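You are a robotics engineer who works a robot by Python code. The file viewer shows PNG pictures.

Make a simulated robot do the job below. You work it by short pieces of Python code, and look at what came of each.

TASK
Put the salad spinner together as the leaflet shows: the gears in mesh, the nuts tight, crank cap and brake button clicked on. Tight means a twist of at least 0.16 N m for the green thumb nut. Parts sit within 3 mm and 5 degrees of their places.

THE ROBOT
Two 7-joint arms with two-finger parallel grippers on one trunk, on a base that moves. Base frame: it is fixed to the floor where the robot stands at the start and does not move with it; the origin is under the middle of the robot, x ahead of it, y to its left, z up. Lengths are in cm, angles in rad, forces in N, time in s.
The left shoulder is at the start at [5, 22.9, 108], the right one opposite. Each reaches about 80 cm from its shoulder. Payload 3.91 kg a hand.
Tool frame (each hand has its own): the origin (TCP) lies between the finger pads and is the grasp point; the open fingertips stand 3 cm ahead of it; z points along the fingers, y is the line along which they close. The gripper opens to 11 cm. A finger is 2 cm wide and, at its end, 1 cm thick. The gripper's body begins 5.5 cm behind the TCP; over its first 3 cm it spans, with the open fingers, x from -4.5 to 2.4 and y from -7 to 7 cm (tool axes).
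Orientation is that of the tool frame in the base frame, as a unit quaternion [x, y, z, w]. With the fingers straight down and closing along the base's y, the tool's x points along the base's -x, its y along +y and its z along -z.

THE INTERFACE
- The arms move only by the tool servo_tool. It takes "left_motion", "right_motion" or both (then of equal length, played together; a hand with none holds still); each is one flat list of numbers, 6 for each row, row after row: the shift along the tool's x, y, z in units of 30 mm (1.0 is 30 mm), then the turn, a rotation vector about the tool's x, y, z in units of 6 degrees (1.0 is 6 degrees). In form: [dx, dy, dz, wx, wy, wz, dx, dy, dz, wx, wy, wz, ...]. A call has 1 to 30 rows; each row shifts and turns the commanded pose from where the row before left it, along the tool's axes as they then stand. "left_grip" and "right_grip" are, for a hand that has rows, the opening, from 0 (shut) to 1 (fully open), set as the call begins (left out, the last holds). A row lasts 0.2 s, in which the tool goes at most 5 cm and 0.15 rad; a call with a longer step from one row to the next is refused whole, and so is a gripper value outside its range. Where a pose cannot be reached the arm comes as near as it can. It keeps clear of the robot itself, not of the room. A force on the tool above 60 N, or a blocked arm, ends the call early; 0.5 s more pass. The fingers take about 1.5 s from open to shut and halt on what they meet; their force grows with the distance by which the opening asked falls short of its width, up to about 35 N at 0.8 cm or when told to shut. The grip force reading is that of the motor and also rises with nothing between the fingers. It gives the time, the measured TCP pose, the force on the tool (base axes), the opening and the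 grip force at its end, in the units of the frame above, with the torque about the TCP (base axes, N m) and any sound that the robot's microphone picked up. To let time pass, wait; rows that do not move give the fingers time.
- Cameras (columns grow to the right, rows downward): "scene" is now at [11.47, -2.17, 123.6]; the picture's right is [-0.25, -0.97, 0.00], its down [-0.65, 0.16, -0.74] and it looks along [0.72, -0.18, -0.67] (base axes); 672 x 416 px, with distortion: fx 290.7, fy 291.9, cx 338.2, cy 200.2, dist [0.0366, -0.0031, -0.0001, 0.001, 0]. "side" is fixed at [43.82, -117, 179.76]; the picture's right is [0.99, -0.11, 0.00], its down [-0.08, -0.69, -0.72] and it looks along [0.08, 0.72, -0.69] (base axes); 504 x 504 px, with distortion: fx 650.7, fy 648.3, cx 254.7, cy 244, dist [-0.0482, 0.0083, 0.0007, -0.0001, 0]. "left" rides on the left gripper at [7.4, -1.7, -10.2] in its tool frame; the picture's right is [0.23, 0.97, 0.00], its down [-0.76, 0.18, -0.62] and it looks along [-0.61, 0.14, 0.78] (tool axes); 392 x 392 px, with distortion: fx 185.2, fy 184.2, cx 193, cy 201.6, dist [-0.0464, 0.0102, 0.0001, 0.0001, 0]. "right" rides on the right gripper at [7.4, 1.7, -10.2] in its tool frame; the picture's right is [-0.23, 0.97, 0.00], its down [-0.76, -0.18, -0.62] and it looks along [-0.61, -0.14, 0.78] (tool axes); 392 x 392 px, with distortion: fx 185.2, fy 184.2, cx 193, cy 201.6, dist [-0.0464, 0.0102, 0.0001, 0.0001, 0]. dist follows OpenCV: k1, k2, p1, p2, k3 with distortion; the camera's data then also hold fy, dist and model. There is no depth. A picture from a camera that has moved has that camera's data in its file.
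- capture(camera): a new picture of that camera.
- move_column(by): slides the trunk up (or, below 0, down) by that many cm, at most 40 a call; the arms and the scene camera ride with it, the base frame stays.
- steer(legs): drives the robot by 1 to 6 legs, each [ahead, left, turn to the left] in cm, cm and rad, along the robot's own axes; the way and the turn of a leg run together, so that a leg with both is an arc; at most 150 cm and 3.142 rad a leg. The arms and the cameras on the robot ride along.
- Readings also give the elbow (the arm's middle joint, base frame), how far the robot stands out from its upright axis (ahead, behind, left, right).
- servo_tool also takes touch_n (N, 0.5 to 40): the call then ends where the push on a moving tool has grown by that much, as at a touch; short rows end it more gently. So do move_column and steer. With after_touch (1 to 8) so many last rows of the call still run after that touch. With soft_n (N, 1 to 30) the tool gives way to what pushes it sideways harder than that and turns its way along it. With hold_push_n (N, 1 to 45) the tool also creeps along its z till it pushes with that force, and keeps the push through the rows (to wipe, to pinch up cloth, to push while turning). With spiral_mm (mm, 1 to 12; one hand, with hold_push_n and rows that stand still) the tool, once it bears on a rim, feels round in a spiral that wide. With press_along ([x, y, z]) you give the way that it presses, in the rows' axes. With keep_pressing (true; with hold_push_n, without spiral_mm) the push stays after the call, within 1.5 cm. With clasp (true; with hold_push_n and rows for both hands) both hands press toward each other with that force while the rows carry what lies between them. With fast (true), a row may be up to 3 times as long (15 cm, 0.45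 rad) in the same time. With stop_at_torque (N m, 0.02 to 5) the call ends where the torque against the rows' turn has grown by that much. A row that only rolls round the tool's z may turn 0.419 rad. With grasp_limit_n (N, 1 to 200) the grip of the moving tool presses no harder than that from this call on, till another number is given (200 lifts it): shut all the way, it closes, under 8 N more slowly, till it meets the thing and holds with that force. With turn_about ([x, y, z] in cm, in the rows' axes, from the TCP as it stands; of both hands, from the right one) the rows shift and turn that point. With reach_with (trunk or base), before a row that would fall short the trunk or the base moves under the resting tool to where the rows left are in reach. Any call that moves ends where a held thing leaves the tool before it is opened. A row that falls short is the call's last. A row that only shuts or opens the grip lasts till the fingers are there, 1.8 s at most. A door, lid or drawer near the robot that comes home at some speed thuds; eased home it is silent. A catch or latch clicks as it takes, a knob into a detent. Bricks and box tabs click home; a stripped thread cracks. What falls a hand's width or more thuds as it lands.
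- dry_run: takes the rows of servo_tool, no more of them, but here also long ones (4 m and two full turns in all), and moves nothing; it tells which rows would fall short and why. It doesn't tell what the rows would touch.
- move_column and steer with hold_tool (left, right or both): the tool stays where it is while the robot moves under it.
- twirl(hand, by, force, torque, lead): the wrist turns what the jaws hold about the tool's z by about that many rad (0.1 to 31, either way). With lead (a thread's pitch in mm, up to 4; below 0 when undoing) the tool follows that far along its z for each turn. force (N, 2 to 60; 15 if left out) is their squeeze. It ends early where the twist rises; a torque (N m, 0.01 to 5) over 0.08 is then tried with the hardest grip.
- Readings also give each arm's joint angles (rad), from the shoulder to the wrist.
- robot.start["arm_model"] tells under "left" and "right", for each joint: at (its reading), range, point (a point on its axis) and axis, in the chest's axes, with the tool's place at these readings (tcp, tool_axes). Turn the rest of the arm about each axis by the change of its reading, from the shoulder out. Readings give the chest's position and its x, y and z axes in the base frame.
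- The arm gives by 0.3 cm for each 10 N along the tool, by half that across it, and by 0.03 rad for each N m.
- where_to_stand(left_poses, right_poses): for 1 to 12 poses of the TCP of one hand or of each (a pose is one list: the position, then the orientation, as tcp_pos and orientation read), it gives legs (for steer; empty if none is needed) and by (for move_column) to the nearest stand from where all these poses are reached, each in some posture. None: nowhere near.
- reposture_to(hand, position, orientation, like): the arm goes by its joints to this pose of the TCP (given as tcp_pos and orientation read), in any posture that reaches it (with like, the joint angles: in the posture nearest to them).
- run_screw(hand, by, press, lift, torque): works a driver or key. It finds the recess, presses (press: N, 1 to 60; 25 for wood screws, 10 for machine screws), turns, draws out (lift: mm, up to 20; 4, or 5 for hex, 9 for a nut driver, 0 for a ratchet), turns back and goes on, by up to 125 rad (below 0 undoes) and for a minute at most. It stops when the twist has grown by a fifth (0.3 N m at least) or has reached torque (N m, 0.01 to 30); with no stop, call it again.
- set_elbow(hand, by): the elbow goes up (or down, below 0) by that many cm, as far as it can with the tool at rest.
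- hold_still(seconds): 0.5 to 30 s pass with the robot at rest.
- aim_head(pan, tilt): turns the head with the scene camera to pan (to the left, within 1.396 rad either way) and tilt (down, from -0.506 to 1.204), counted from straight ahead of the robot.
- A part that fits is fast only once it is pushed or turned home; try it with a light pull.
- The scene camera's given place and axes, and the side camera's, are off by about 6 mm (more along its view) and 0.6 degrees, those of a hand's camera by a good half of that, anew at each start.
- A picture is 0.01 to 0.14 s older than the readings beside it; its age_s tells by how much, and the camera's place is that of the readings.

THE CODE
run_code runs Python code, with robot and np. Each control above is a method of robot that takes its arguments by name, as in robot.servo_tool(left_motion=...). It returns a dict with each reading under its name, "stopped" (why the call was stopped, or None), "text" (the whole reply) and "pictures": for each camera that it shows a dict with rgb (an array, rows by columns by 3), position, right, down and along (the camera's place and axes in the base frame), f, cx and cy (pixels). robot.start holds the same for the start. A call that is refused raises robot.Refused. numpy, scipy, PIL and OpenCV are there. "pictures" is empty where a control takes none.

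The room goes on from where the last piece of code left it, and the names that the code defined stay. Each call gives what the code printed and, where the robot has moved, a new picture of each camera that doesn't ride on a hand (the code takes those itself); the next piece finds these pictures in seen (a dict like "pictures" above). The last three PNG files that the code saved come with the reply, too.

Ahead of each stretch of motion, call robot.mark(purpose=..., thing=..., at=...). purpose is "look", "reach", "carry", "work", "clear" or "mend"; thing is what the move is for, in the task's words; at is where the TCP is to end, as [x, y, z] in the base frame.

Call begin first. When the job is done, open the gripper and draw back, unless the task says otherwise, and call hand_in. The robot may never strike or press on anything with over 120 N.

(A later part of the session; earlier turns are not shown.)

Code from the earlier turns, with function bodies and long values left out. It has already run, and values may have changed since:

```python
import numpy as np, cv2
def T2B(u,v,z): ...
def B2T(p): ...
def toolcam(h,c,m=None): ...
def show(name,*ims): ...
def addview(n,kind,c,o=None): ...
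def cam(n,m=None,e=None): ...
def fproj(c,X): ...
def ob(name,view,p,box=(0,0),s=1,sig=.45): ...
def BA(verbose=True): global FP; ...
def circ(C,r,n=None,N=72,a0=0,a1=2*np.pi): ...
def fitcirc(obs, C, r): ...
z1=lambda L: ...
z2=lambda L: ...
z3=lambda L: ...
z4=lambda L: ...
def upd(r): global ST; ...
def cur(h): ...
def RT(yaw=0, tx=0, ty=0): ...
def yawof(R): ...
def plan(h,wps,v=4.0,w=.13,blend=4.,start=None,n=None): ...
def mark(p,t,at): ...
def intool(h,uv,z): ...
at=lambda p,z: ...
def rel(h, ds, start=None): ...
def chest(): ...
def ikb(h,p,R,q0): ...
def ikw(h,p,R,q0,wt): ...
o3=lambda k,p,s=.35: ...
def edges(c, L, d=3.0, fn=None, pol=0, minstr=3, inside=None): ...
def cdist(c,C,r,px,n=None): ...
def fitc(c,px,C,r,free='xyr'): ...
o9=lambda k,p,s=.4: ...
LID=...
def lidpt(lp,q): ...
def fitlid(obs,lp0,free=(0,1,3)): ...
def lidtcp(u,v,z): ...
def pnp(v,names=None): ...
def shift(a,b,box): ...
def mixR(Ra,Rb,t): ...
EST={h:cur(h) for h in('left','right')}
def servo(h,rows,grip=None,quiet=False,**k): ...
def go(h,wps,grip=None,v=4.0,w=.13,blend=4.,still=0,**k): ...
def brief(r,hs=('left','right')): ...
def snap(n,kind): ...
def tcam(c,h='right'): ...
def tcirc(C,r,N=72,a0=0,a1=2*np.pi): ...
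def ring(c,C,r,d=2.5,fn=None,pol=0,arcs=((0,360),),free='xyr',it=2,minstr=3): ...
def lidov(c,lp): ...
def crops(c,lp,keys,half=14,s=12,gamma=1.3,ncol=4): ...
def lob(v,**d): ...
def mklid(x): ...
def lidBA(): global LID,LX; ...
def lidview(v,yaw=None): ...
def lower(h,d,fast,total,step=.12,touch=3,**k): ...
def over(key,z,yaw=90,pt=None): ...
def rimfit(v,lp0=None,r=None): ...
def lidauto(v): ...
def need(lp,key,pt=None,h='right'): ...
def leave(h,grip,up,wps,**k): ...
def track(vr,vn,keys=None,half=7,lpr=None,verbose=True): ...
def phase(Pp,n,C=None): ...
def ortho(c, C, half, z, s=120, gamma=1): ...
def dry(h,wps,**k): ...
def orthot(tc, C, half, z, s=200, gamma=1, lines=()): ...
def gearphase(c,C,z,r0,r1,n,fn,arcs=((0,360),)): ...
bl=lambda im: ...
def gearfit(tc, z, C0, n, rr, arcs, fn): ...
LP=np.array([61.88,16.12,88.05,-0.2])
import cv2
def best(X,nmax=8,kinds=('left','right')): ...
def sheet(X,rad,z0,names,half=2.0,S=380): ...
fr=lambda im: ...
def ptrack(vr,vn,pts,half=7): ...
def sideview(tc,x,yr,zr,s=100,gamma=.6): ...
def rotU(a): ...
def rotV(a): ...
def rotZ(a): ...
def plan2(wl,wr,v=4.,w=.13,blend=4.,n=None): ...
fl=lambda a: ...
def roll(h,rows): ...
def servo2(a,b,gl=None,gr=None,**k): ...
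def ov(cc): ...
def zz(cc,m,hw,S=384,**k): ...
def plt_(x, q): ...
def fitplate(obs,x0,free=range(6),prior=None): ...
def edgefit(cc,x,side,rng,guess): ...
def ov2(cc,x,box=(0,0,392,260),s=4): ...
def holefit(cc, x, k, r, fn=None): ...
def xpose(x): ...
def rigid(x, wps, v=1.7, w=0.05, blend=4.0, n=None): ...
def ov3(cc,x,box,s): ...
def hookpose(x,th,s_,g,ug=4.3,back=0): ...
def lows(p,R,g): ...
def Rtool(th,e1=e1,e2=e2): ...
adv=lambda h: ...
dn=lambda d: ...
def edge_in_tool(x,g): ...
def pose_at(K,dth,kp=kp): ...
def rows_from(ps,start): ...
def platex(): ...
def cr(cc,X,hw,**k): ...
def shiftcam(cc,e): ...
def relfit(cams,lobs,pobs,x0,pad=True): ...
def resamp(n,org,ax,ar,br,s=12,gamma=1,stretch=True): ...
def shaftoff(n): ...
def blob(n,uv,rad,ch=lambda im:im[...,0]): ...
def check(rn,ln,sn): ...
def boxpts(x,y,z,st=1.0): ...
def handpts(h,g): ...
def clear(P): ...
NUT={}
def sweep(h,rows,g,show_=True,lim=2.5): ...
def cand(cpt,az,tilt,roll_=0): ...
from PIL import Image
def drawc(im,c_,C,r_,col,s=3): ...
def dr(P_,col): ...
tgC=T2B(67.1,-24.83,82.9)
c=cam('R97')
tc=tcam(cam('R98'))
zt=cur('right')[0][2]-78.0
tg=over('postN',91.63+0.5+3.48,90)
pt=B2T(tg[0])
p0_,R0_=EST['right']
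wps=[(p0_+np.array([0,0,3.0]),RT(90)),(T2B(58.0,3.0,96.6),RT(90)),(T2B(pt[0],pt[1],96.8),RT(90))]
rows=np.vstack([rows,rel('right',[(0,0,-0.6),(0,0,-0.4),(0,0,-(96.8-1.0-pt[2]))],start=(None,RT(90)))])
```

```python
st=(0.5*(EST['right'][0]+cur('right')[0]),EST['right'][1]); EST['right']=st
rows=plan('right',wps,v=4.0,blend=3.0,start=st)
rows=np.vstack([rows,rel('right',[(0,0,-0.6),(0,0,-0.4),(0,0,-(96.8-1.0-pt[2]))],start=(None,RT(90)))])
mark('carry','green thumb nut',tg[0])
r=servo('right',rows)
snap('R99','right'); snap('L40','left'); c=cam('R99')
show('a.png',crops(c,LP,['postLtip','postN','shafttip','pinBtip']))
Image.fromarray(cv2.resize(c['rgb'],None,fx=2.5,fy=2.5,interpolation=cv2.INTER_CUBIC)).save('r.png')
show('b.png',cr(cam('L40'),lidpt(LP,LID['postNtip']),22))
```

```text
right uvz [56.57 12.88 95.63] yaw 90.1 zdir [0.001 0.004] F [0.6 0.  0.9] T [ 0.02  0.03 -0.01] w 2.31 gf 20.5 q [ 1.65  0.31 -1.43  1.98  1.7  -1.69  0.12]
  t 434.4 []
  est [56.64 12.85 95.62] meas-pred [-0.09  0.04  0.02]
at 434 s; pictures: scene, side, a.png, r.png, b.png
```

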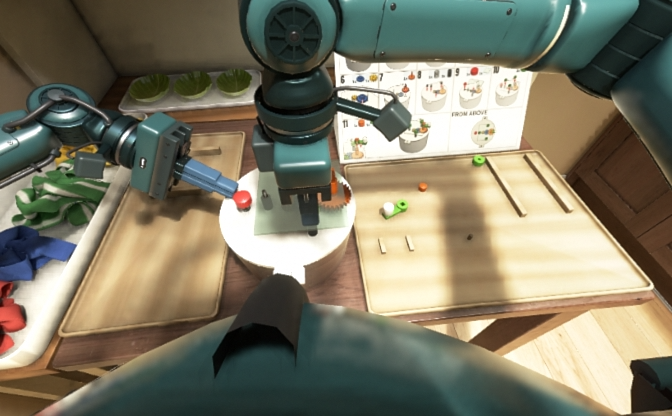

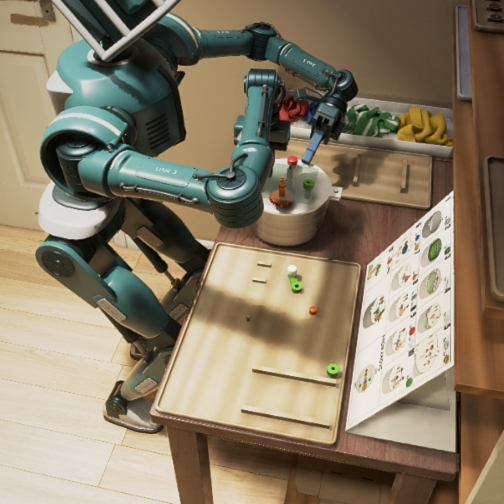

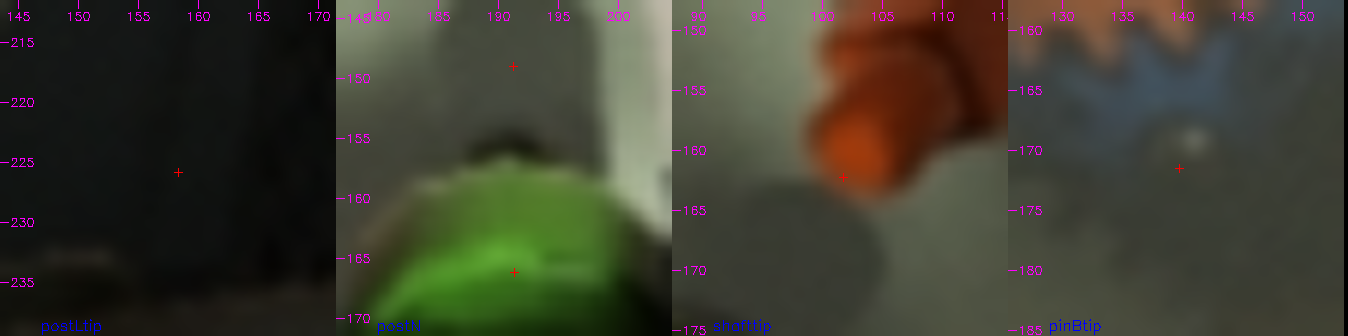

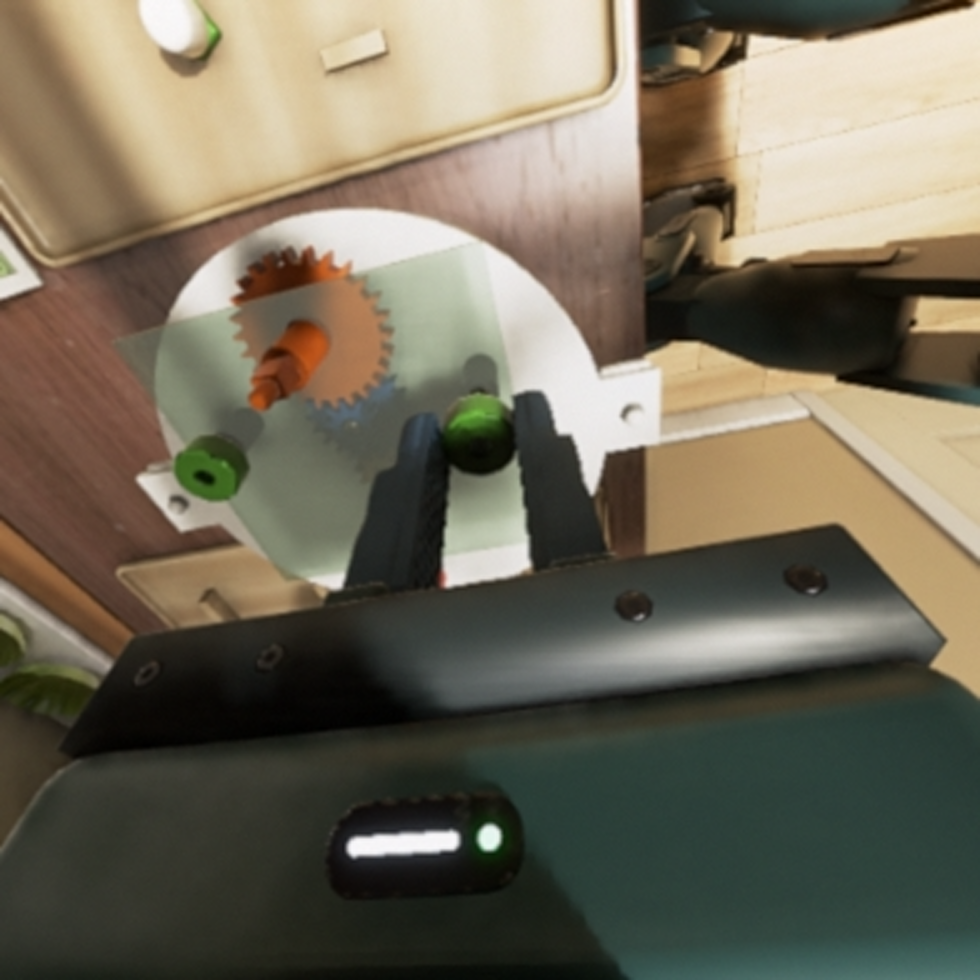

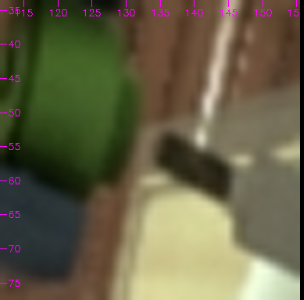

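```python
ims=[]
for n_ in ('R93','R94','R99'):
    c_=cam(n_); tc=tcam(c_)
    zt=B2T(c_['position'])[2]-10.2
    ims.append(orthot(tc,(0,0),1.5,zt-88.05,s=140,gamma=0.7,lines=[np.c_[0.62*np.cos(np.linspace(0,6.3,40)),0.62*np.sin(np.linspace(0,6.3,40))]]))
    print(n_,zt)
show('a.png',*ims)
show('b.png',zz(cam('L40'),(128,50),28,S=800))
```

```text
R93 94.67943039192687
R94 94.31571772659144
R99 95.43996884577449
at 434 s; pictures: a.png, b.png
```

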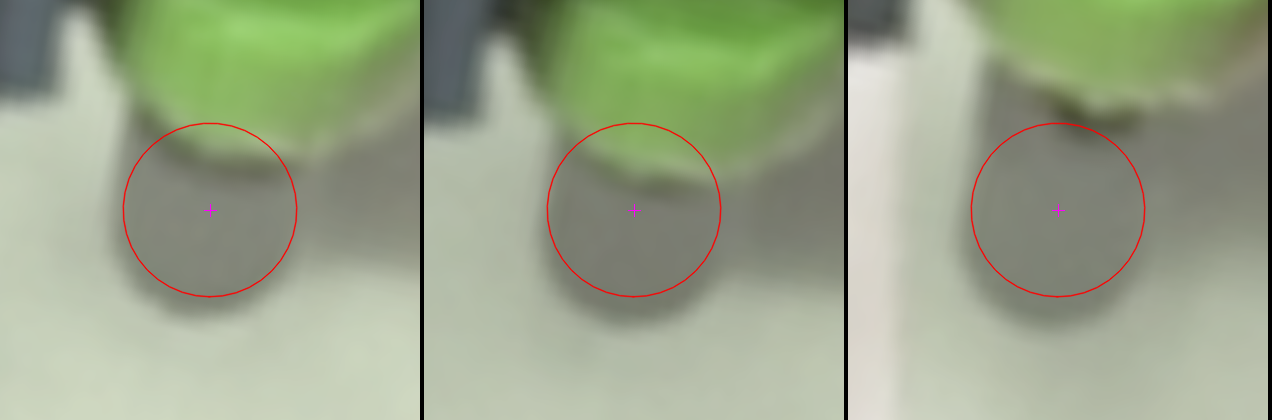

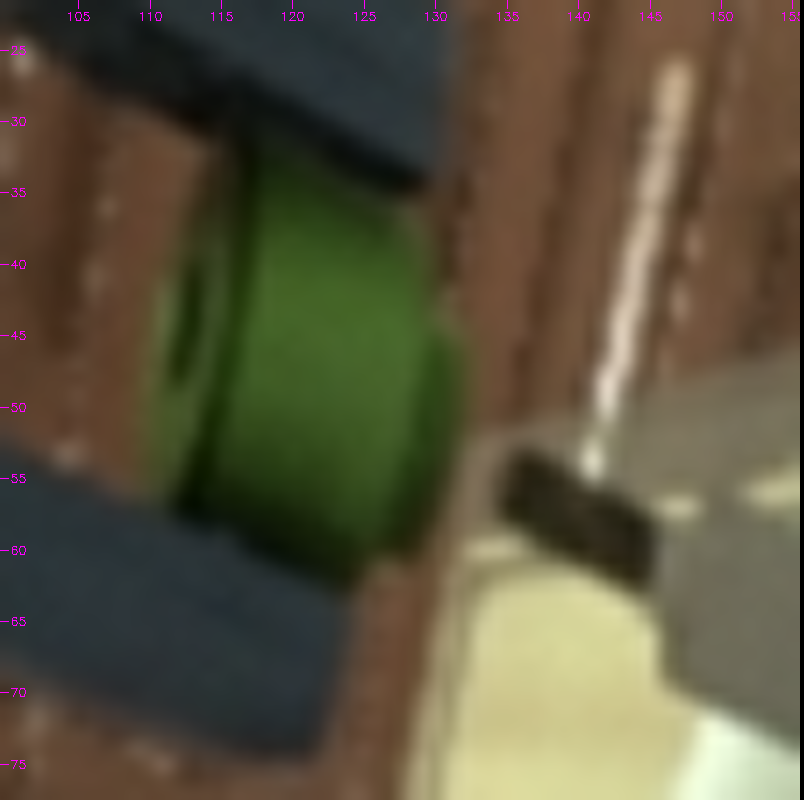

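```python
mark('carry','green thumb nut',T2B(56.6,12.86,94.5))
rows=rel('right',[(0,0,-0.15)]*2+[(0,0,-0.1)]*11,start=EST['right'])
r=servo('right',rows,touch_n=3.5)
print(r['stopped'])
snap('R100','right'); snap('L41','left')
show('a.png',zz(cam('R100'),(192,170),40,S=600),zz(cam('L41'),(132,52),28,S=600))
```

```text
right uvz [56.61 12.86 94.48] yaw 90.1 zdir [-0.001  0.006] F [-2.2  0.7 -0.5] T [-0.    0.04  0.03] w 2.31 gf 19.7 q [ 1.63  0.31 -1.45  1.99  1.68 -1.67  0.12]
  t 437.6 ["stopped in row 13 (right hand): the force on the tool changed by as much as was asked; the commanded pose now lies on the row's line, as far along as the tool got"]
  est [56.61 12.86 94.48] meas-pred [-0.02  0.01  0.26]
stopped in row 13 (right hand): the force on the tool changed by as much as was asked; the commanded pose now lies on the row's line, as far along as the tool got
at 438 s; pictures: scene, side, a.png
```

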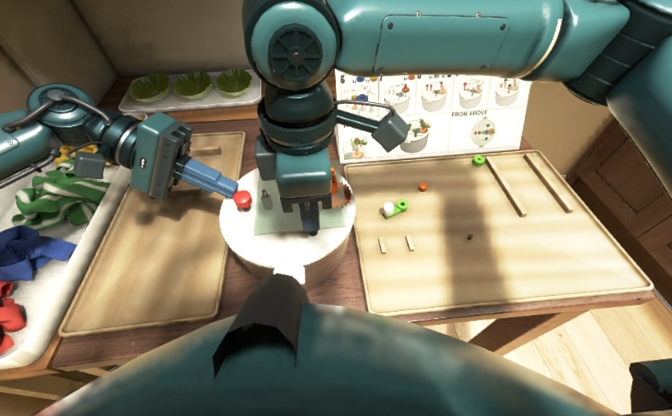

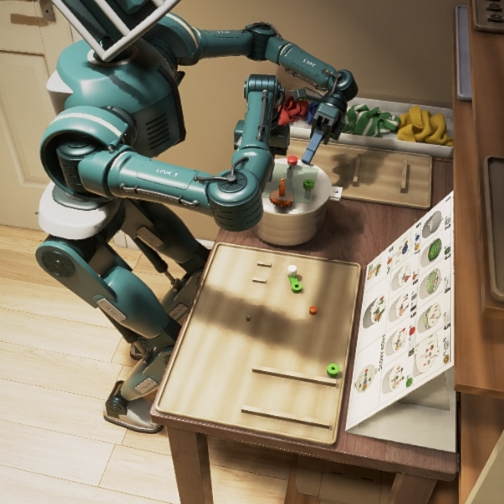

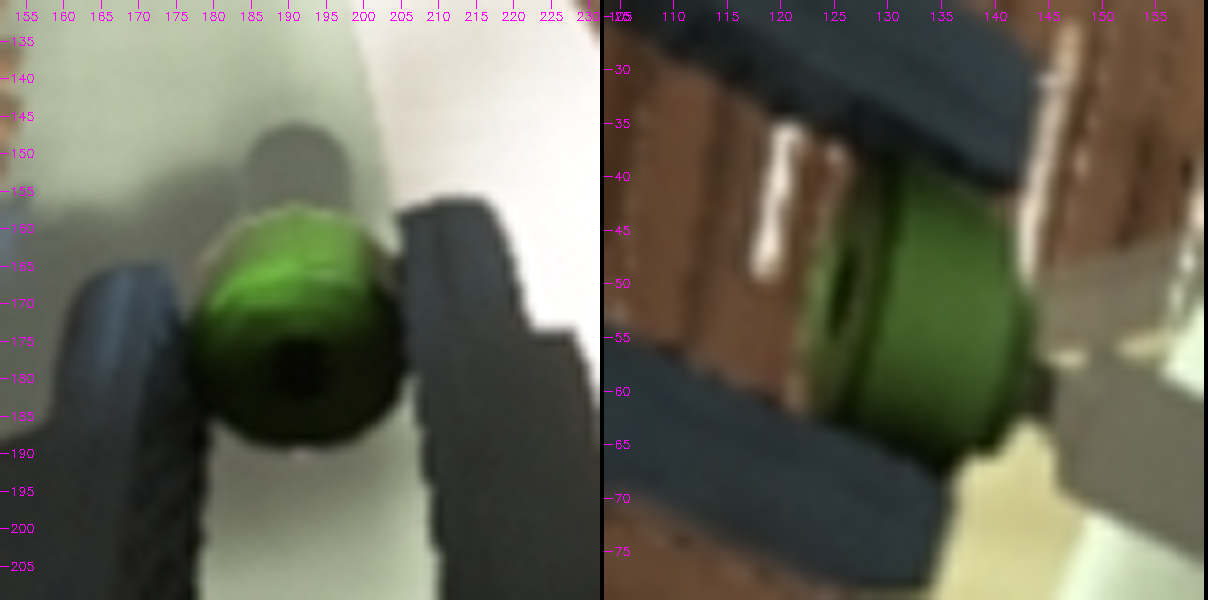

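```python
mark('work','green thumb nut',T2B(56.61,12.86,94.0))
r=robot.twirl(hand='right',by=31,force=15,torque=0.21,lead=1.25)
upd(r); EST['right']=cur('right'); brief(r); print(r['stopped']); print(r['text'][-300:])
snap('R101','right'); snap('L42','left')
show('a.png',zz(cam('R101'),(192,170),40,S=600),zz(cam('L42'),(132,52),28,S=600))
```

```text
left uvz [65.33 26.52 90.38] yaw -10.6 zdir [-0.269 -0.842] F [-0.7 -0.4 10. ] T [-0.23  0.02  0.  ] w 0.0 gf 27.2 q [ 1.09  0.93 -1.2   1.67 -0.8   1.24 -2.69]
right uvz [56.6  12.82 94.15] yaw -100.5 zdir [-0.003  0.003] F [0.  0.  0.9] T [ 0.02 -0.    0.  ] w 3.69 gf 0.0 q [ 2.49  0.04 -2.28  1.99  2.45 -0.84  3.  ]
  t 499.6 ['fingers rolled: 19.024', 'strokes: 7']
None
eft (down, up): [-30.2, 20.1]
robot x, y, heading: [26.34, 5.32, -0.321]
stands out: [52.6, 29.5, 53.6, 29.5]
chest position: [26.05, 5.07, 108.17]
chest axes: [[0.9499, -0.3125, 0.0008], [0.3125, 0.9499, 0.0002], [-0.0008, 0.0, 1.0]]
head pan, tilt: [-0.119, 0.878]
fingers rolled: 19.024
strokes: 7
at 500 s; pictures: scene, side, a.png
```

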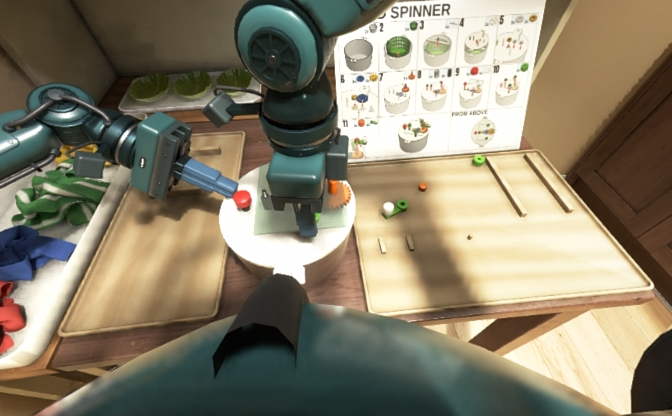

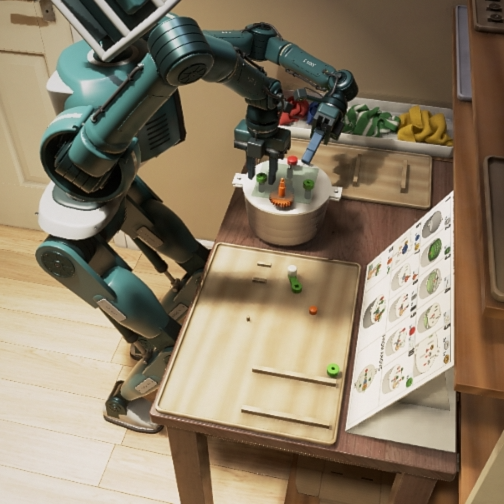

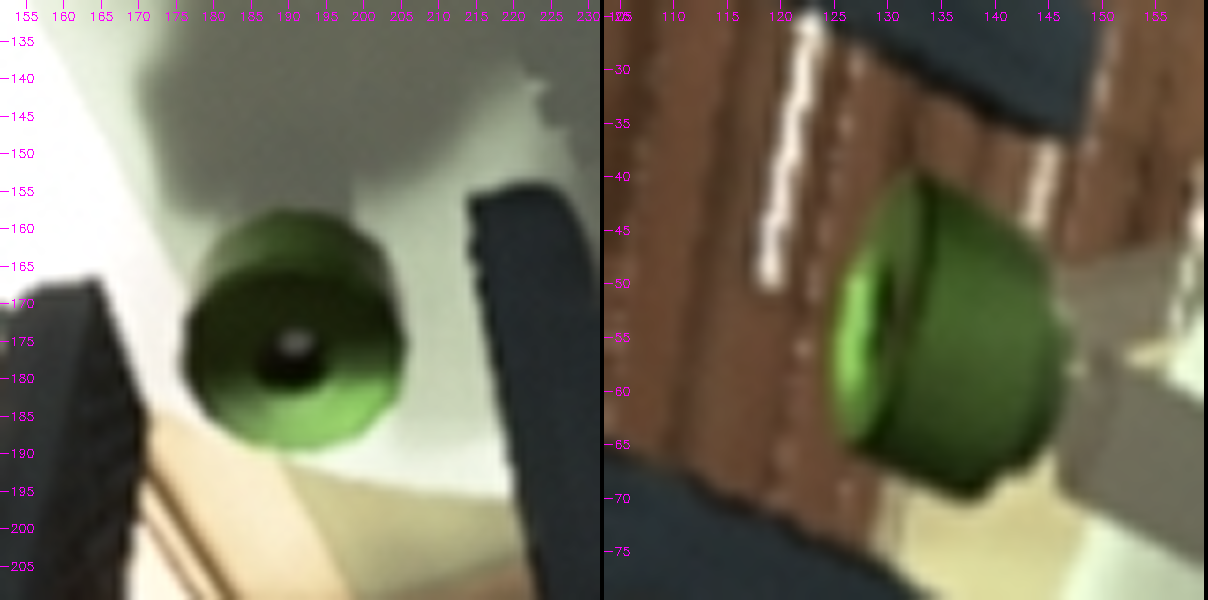

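```python
r=robot.twirl(hand='right',by=16,force=15,torque=0.21,lead=1.25)
upd(r); EST['right']=cur('right'); brief(r); print(r['stopped']); print(r['text'][-450:])
snap('R102','right'); snap('L43','left')
show('a.png',zz(cam('R102'),(192,170),40,S=600),zz(cam('L43'),(132,52),28,S=600))
```

```text
left uvz [65.33 26.52 90.38] yaw -10.6 zdir [-0.266 -0.841] F [ 0.5 -0.3  9.6] T [-0.21 -0.02  0.  ] w 0.0 gf 27.1 q [ 1.09  0.93 -1.2   1.68 -0.8   1.24 -2.69]
right uvz [56.54 12.84 94.12] yaw 20.5 zdir [0. 0.] F [-0.   0.4 -0.1] T [ 0.01 -0.01 -0.01] w 3.63 gf 0.1 q [ 1.98  0.29 -1.79  1.99  1.9  -1.33  1.26]
  t 543.5 ['fingers rolled: 7.261', 'strokes: 5', 'stopped: the twist at the wrist rose to the torque asked for']
the twist at the wrist rose to the torque asked for
 -1.792, 1.99, 1.895, -1.33, 1.262]
right_elbow: [47.94, -33.09, 119.43]
trunk travel left (down, up): [-30.1, 20.2]
robot x, y, heading: [26.34, 5.32, -0.321]
stands out: [52.5, 29.5, 53.6, 35.6]
chest position: [26.07, 5.08, 108.17]
chest axes: [[0.9499, -0.3125, 0.0006], [0.3125, 0.9499, 0.0001], [-0.0006, 0.0001, 1.0]]
head pan, tilt: [-0.119, 0.878]
fingers rolled: 7.261
strokes: 5
stopped: the twist at the wrist rose to the torque asked for
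at 544 s; pictures: scene, side, a.png
```

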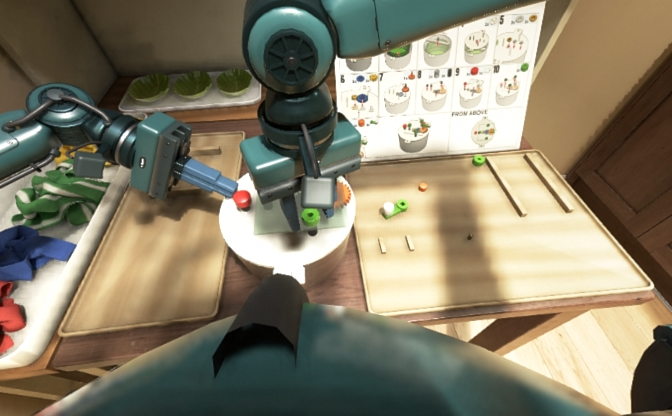

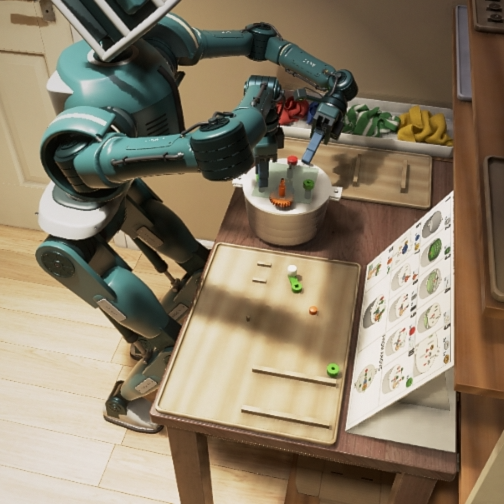

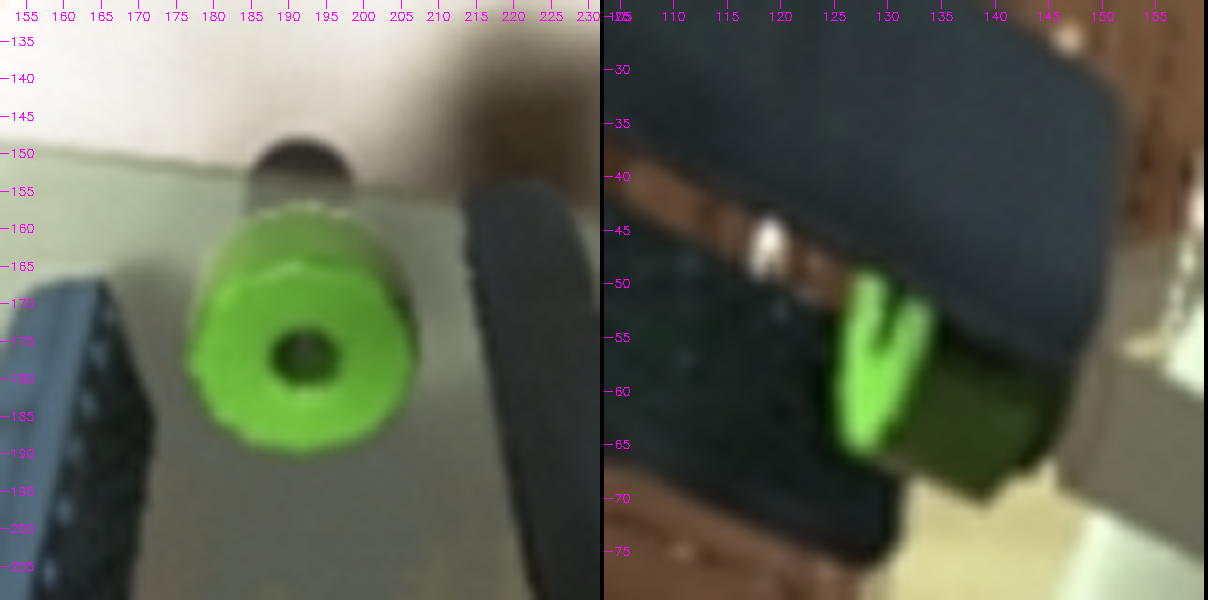

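```python
NUT['postN']=1.2
ims=[ortho(cam(n_),(78.6,-24.8),4,z_,s=60,gamma=1.0) for n_,z_ in (('R97',78.0),('R97',77.3),('R97',76.58))]
show('a.png',*ims)
ims=[ortho(cam(n_),(78.6,-24.8),4,z_,s=60,gamma=1.0) for n_,z_ in (('R98',78.0),('R98',77.3),('R98',76.58))]
show('b.png',*ims)
show('c.png',*[cr(cam(n_),T2B(78.6,-24.8,77.3),45) for n_ in ('R97','R98')], ortho(cam('R87'),(78.6,1.5),4,77.3,s=40),ortho(cam('R88'),(78.6,1.5),4,77.3,s=40))
```

```text
at 544 s; pictures: a.png, b.png, c.png
```

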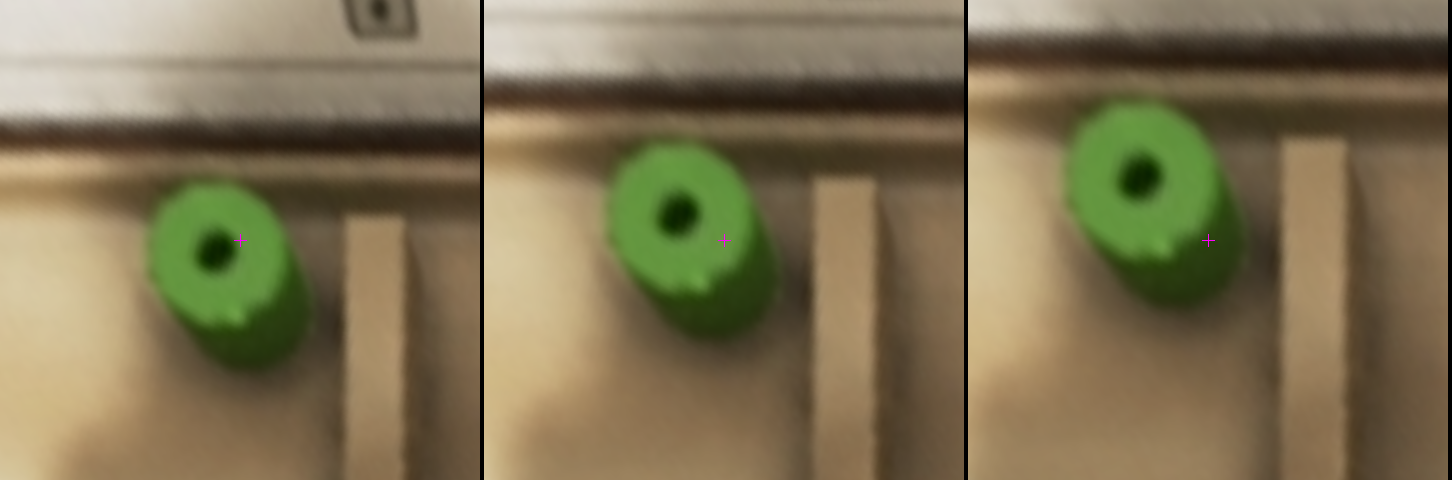

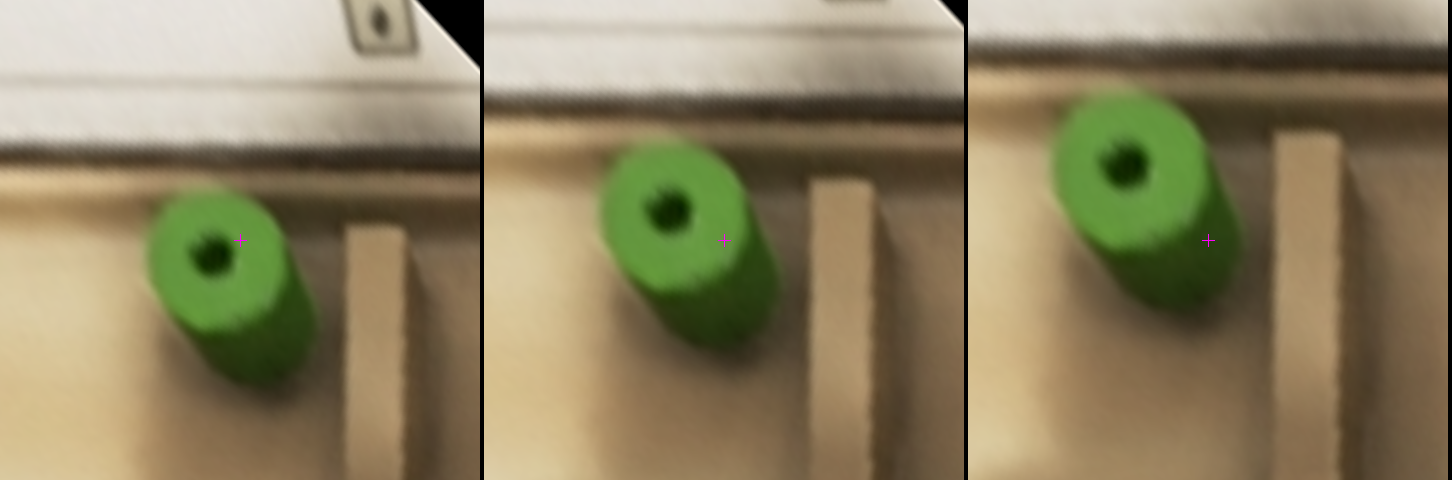

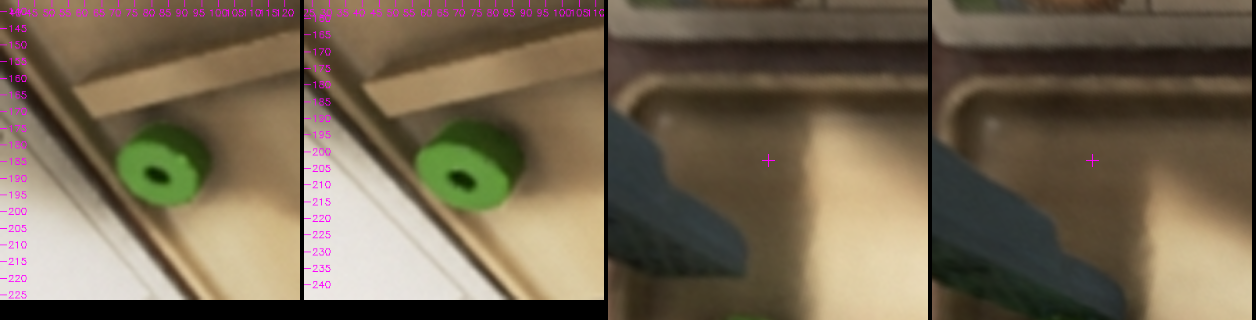

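```python
p0_,R0_=cur('right'); EST['right']=(p0_,R0_)
tgB=T2B(78.4,-24.38,83.0)
wps=[(p0_+np.array([0,0,3.2]),R0_),(T2B(57.0,4,97.3),RT(35)),(T2B(77.0,-22.0,87.5),RT(88)),(tgB,RT(90))]
rows=plan('right',wps,v=4.0,w=0.14,blend=3.0)
print(len(rows)); sweep('right',rows,3.5,lim=2.6)
print(robot.dry_run(right_motion=fl(rows))['text'][:400])
```

```text
14
0 [56.5 12.8 96.1] fingers {'plate': 2.5, 'posts': 1.2} body {}
1 [56.7  9.6 97.3] fingers {'posts': 2.3} body {}
2 [57.   5.6 97.3] fingers {} body {}
3 [58.5  2.1 96.6] fingers {} body {}
4 [60.8 -0.9 95.4] fingers {} body {}
5 [63.1 -3.9 94.3] fingers {} body {}
6 [65.4 -6.9 93.2] fingers {} body {}
7 [67.7 -9.9 92.1] fingers {} body {}
8 [ 70.  -12.9  90.9] fingers {} body {}
9 [ 72.3 -15.9  89.8] fingers {} body {}
10 [ 74.6 -18.9  88.7] fingers {} body {}
11 [ 76.8 -21.8  87.1] fingers {} body {}
12 [ 78.  -23.7  84.3] fingers {} body {}
13 [ 78.4 -24.4  83. ] fingers {} body {'leaf': 3.2}
every row is in reach
at 544 s; pictures: scene, side
```

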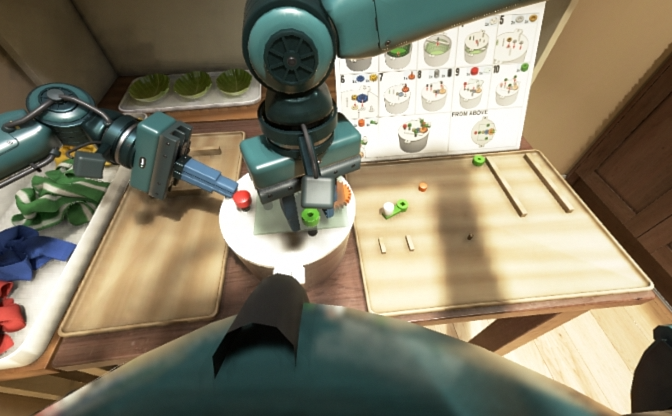

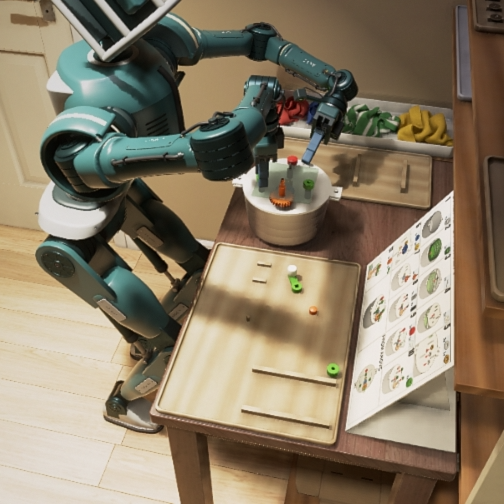

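```python
up=rel('right',[(0,0,1.3)])
rows=np.vstack([up,plan('right',wps,v=4.0,w=0.14,blend=3.0,start=(p0_+np.array([0,0,1.3]),R0_))])
mark('reach','green thumb nut',tgB)
r=servo('right',rows,grip=3.3)
snap('R103','right'); c=cam('R103')
show('a.png',*[ortho(cam(n_),(78.6,-24.8),4,z_,s=60,gamma=1.0) for n_,z_ in (('R103',78.0),('R103',77.3),('R103',76.58))])
show('b.png',ortho(c,(78.4,-24.38),2.5,78.0,s=120,gamma=1.0),cv2.resize(c['rgb'],(600,600)))
```

```text
right uvz [ 78.41 -24.43  83.11] yaw 89.6 zdir [0.001 0.002] F [0.2 0.6 0.1] T [ 0.01  0.01 -0.01] w 3.34 gf 0.0 q [ 1.63  0.86 -1.88  1.2   1.7  -1.34 -1.25]
  t 547.1 []
  est [ 78.4  -24.4   83.03] meas-pred [ 0.01 -0.05  0.11]
at 547 s; pictures: scene, side, a.png, b.png
```

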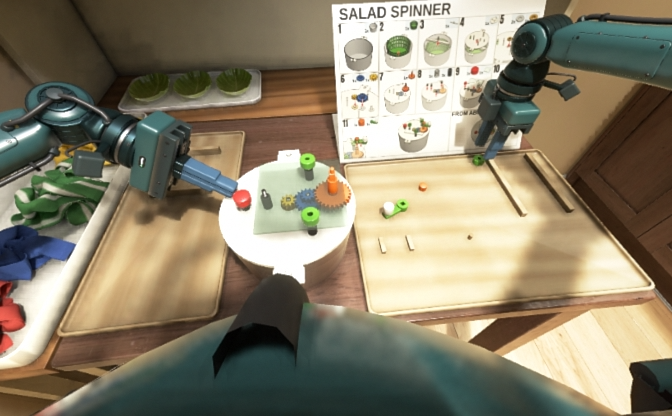

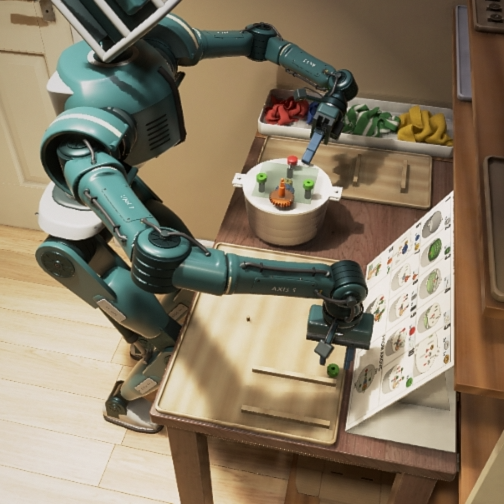

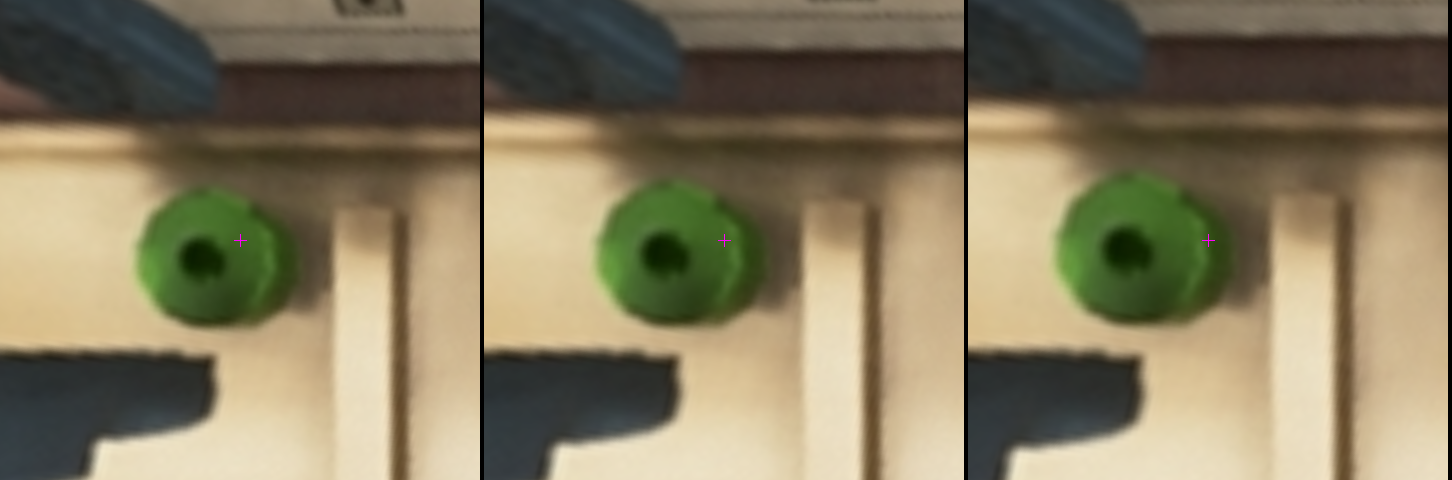

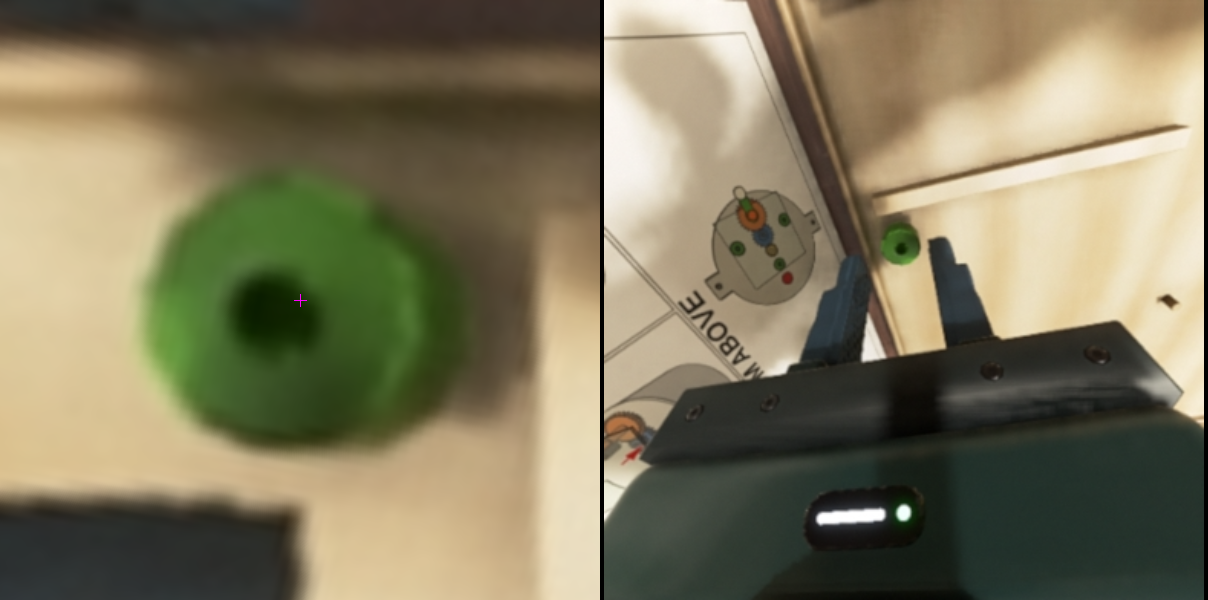

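```python
tg=T2B(78.30,-24.17,80.36)
mark('reach','green thumb nut',tg)
rows=plan('right',[(tg+np.array([0,0,0.6]),RT(90))],v=0.9,start=EST['right'])
rows=np.vstack([rows,rel('right',[(0,0,-0.3),(0,0,-0.2),(0,0,-0.1)],start=(None,RT(90)))])
r=servo('right',rows,touch_n=3)
if r['stopped'] is None:
    r=servo('right',np.zeros((1,6)),grip=0.0,grasp_limit_n=20)
snap('R104','right')
tc=tcam(cam('R104')); zt=cur('right')[0][2]-78.0
show('a.png',orthot(tc,(0,0),2.2,zt,s=150,gamma=0.8),zz(cam('R104'),(190,180),40,S=660))
```

```text
right uvz [ 78.17 -24.1   80.3 ] yaw 89.6 zdir [0.004 0.002] F [ 0.2  0.3 -0.5] T [-0.    0.01 -0.01] w 3.34 gf 0.0 q [ 1.57  0.85 -1.88  1.19  1.69 -1.29 -1.24]
  t 549.5 ["stopped in row 7 (right hand): the force on the tool changed by as much as was asked; the commanded pose now lies on the row's line, as far along as the tool got"]
  est [ 78.17 -24.1   80.3 ] meas-pred [-0.12  0.07 -0.06]
at 549 s; pictures: scene, side, a.png
```

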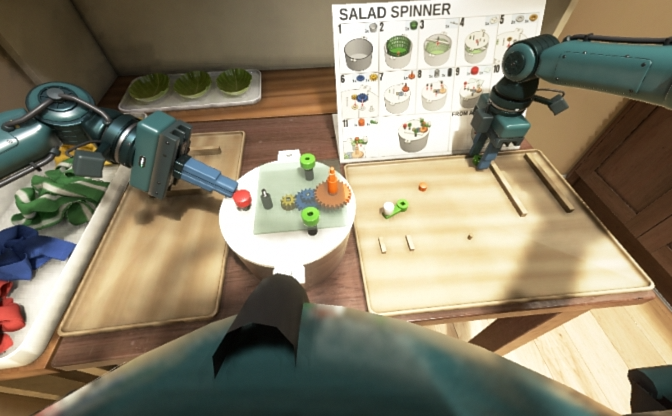

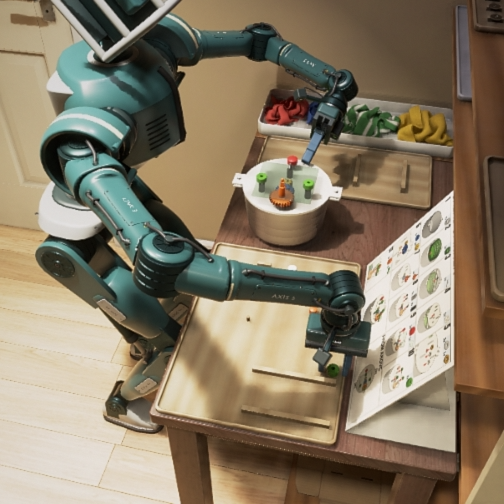

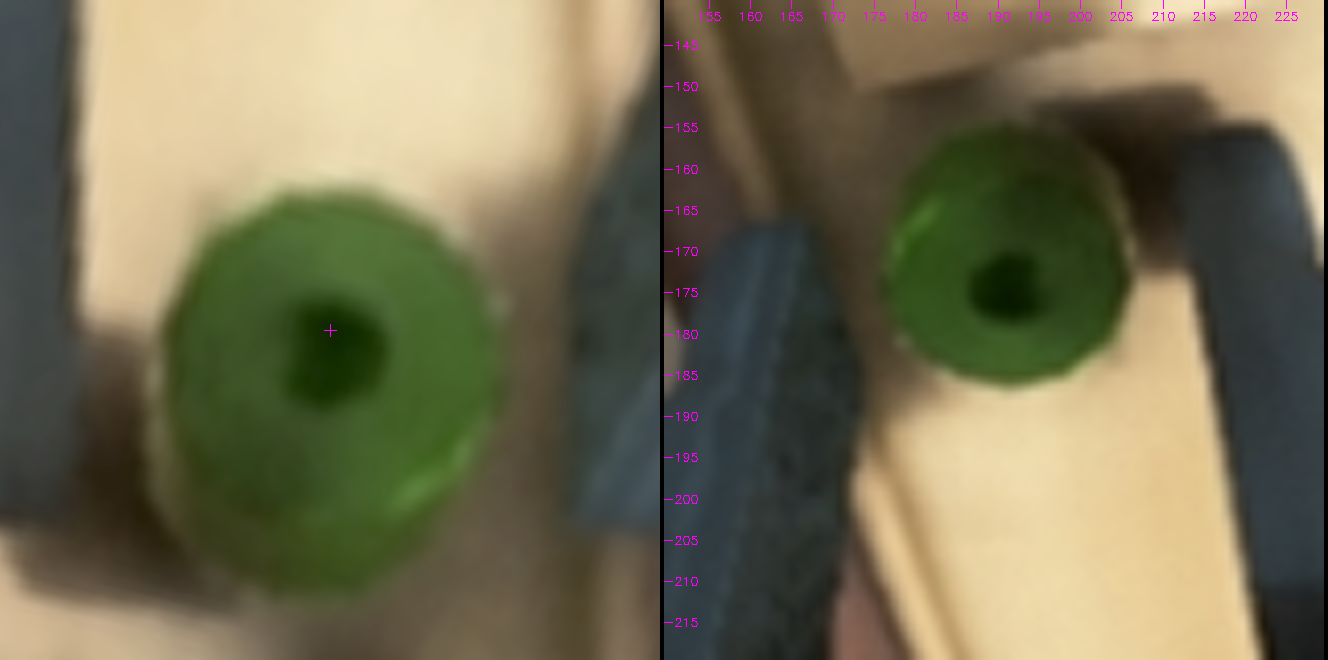

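```python
r=servo('right',rel('right',[(0.03,-0.17,0.05)]))
r=servo('right',np.zeros((1,6)),grip=0.0,grasp_limit_n=20)
snap('R105','right')
tc=tcam(cam('R105')); zt=cur('right')[0][2]-78.0; print(zt)
show('a.png',orthot(tc,(0,0),2.2,zt,s=150,gamma=0.8),zz(cam('R105'),(190,180),40,S=660))
```

```text
right uvz [ 78.24 -24.28  80.4 ] yaw 89.6 zdir [0.001 0.002] F [ 0.3 -0.9 -0.3] T [-0.    0.04  0.02] w 3.34 gf 0.1 q [ 1.57  0.85 -1.87  1.19  1.69 -1.29 -1.24]
  t 550.0 []
  est [ 78.22 -24.27  80.36] meas-pred [ 0.04 -0.01  0.05]
right uvz [ 78.15 -24.4   80.58] yaw 89.9 zdir [-0.002  0.001] F [-0.3 -0.2  1. ] T [0.03 0.   0.02] w 2.31 gf 20.3 q [ 1.57  0.85 -1.87  1.18  1.69 -1.3  -1.25]
  t 551.0 []
  est [ 78.22 -24.27  80.36] meas-pred [-0.07 -0.13  0.22]
2.5799999999999983
at 551 s; pictures: scene, side, a.png
```

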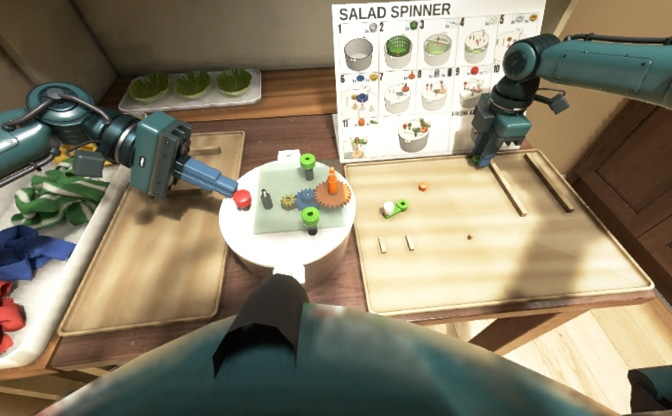

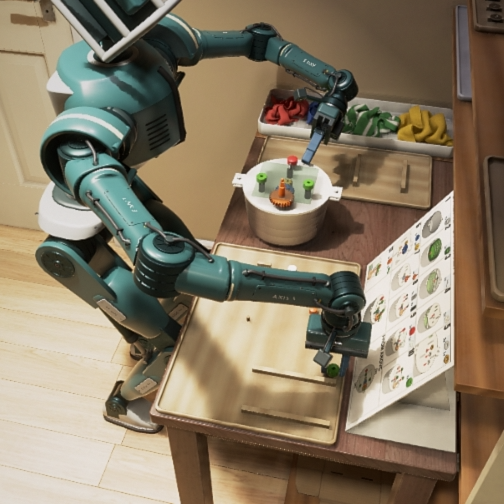

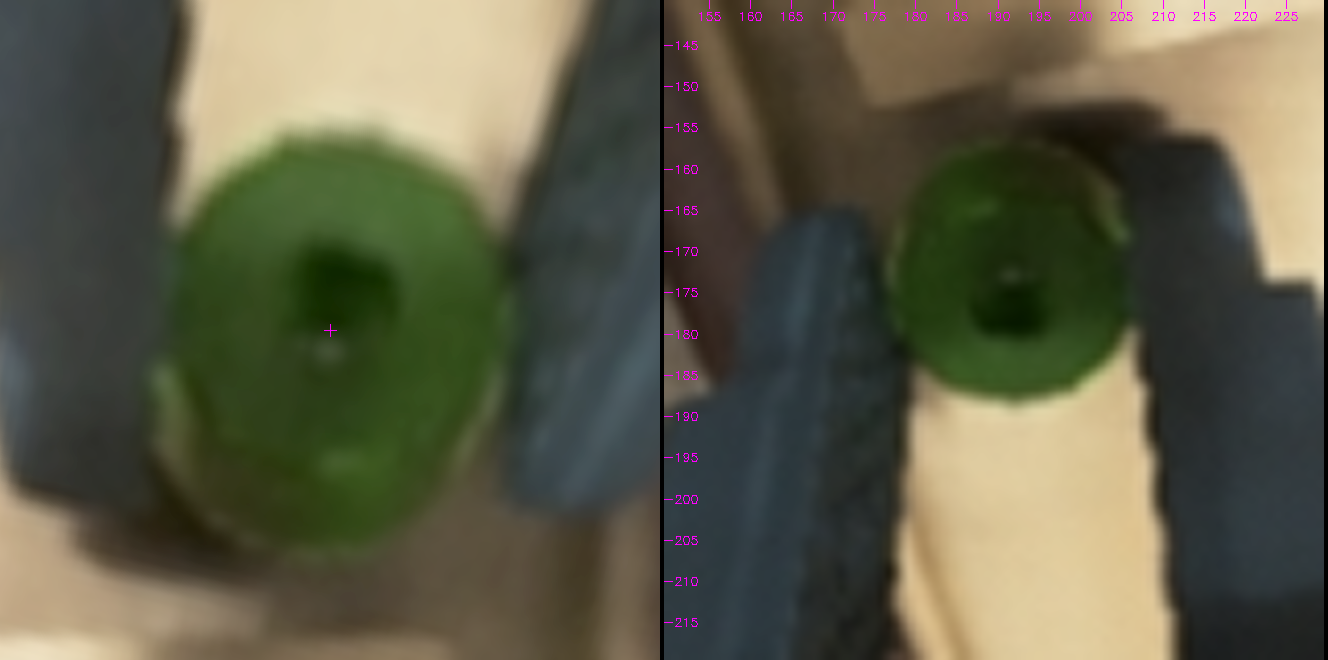

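```python
part_t=np.array([-0.15,-0.02,3.88])
tg=over('postL',91.63+0.55+3.88,90); pt=B2T(tg[0]); print(pt)
st=(0.5*(EST['right'][0]+cur('right')[0]),RT(89.8)); EST['right']=st
p0_=st[0]
wps=[(p0_+np.array([0,0,3.0]),RT(90)),(T2B(70.0,3.0,96.8),RT(90)),(T2B(67.0,12.5,97.3),RT(90)),(T2B(pt[0],pt[1],97.2),RT(90))]
rows=plan('right',wps,v=4.0,blend=3.0,start=st)
rows=np.vstack([rows,rel('right',[(0,0,-0.6),(0,0,-0.35),(0,0,-(97.2-0.95-pt[2]))],start=(None,RT(90)))])
sweep('right',rows,2.3,lim=2.2)
print(robot.dry_run(right_motion=fl(rows))['text'][:400])
```

```text
[61.871 18.997 96.06 ]
0 [ 78.2 -24.3  82.4] fingers {} body {'leaf': 3.1}
1 [ 77.4 -21.7  84.8] fingers {} body {}
2 [ 76.4 -18.4  86.4] fingers {} body {}
3 [ 75.4 -15.1  88. ] fingers {} body {}
4 [ 74.4 -11.8  89.6] fingers {} body {}
5 [73.4 -8.5 91.2] fingers {} body {}
6 [72.5 -5.2 92.8] fingers {} body {}
7 [71.5 -2.  94.4] fingers {} body {}
8 [70.5  1.3 95.9] fingers {} body {}
9 [69.4  4.8 96.9] fingers {} body {}
10 [68.3  8.4 97.1] fingers {} body {}
11 [67.  12.  97.2] fingers {} body {}
12 [64.9 15.1 97.3] fingers {} body {}
13 [62.8 17.8 97.2] fingers {} body {}
14 [61.9 19.  97.2] fingers {} body {}
15 [61.9 19.  96.6] fingers {'posts': 1.8} body {}
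16 [61.9 19.  96.3] fingers {'posts': 1.5} body {}
17 [61.9 19.  96.1] fingers {'posts': 1.4} body {}
every row is in reach
at 551 s; pictures: scene, side
```

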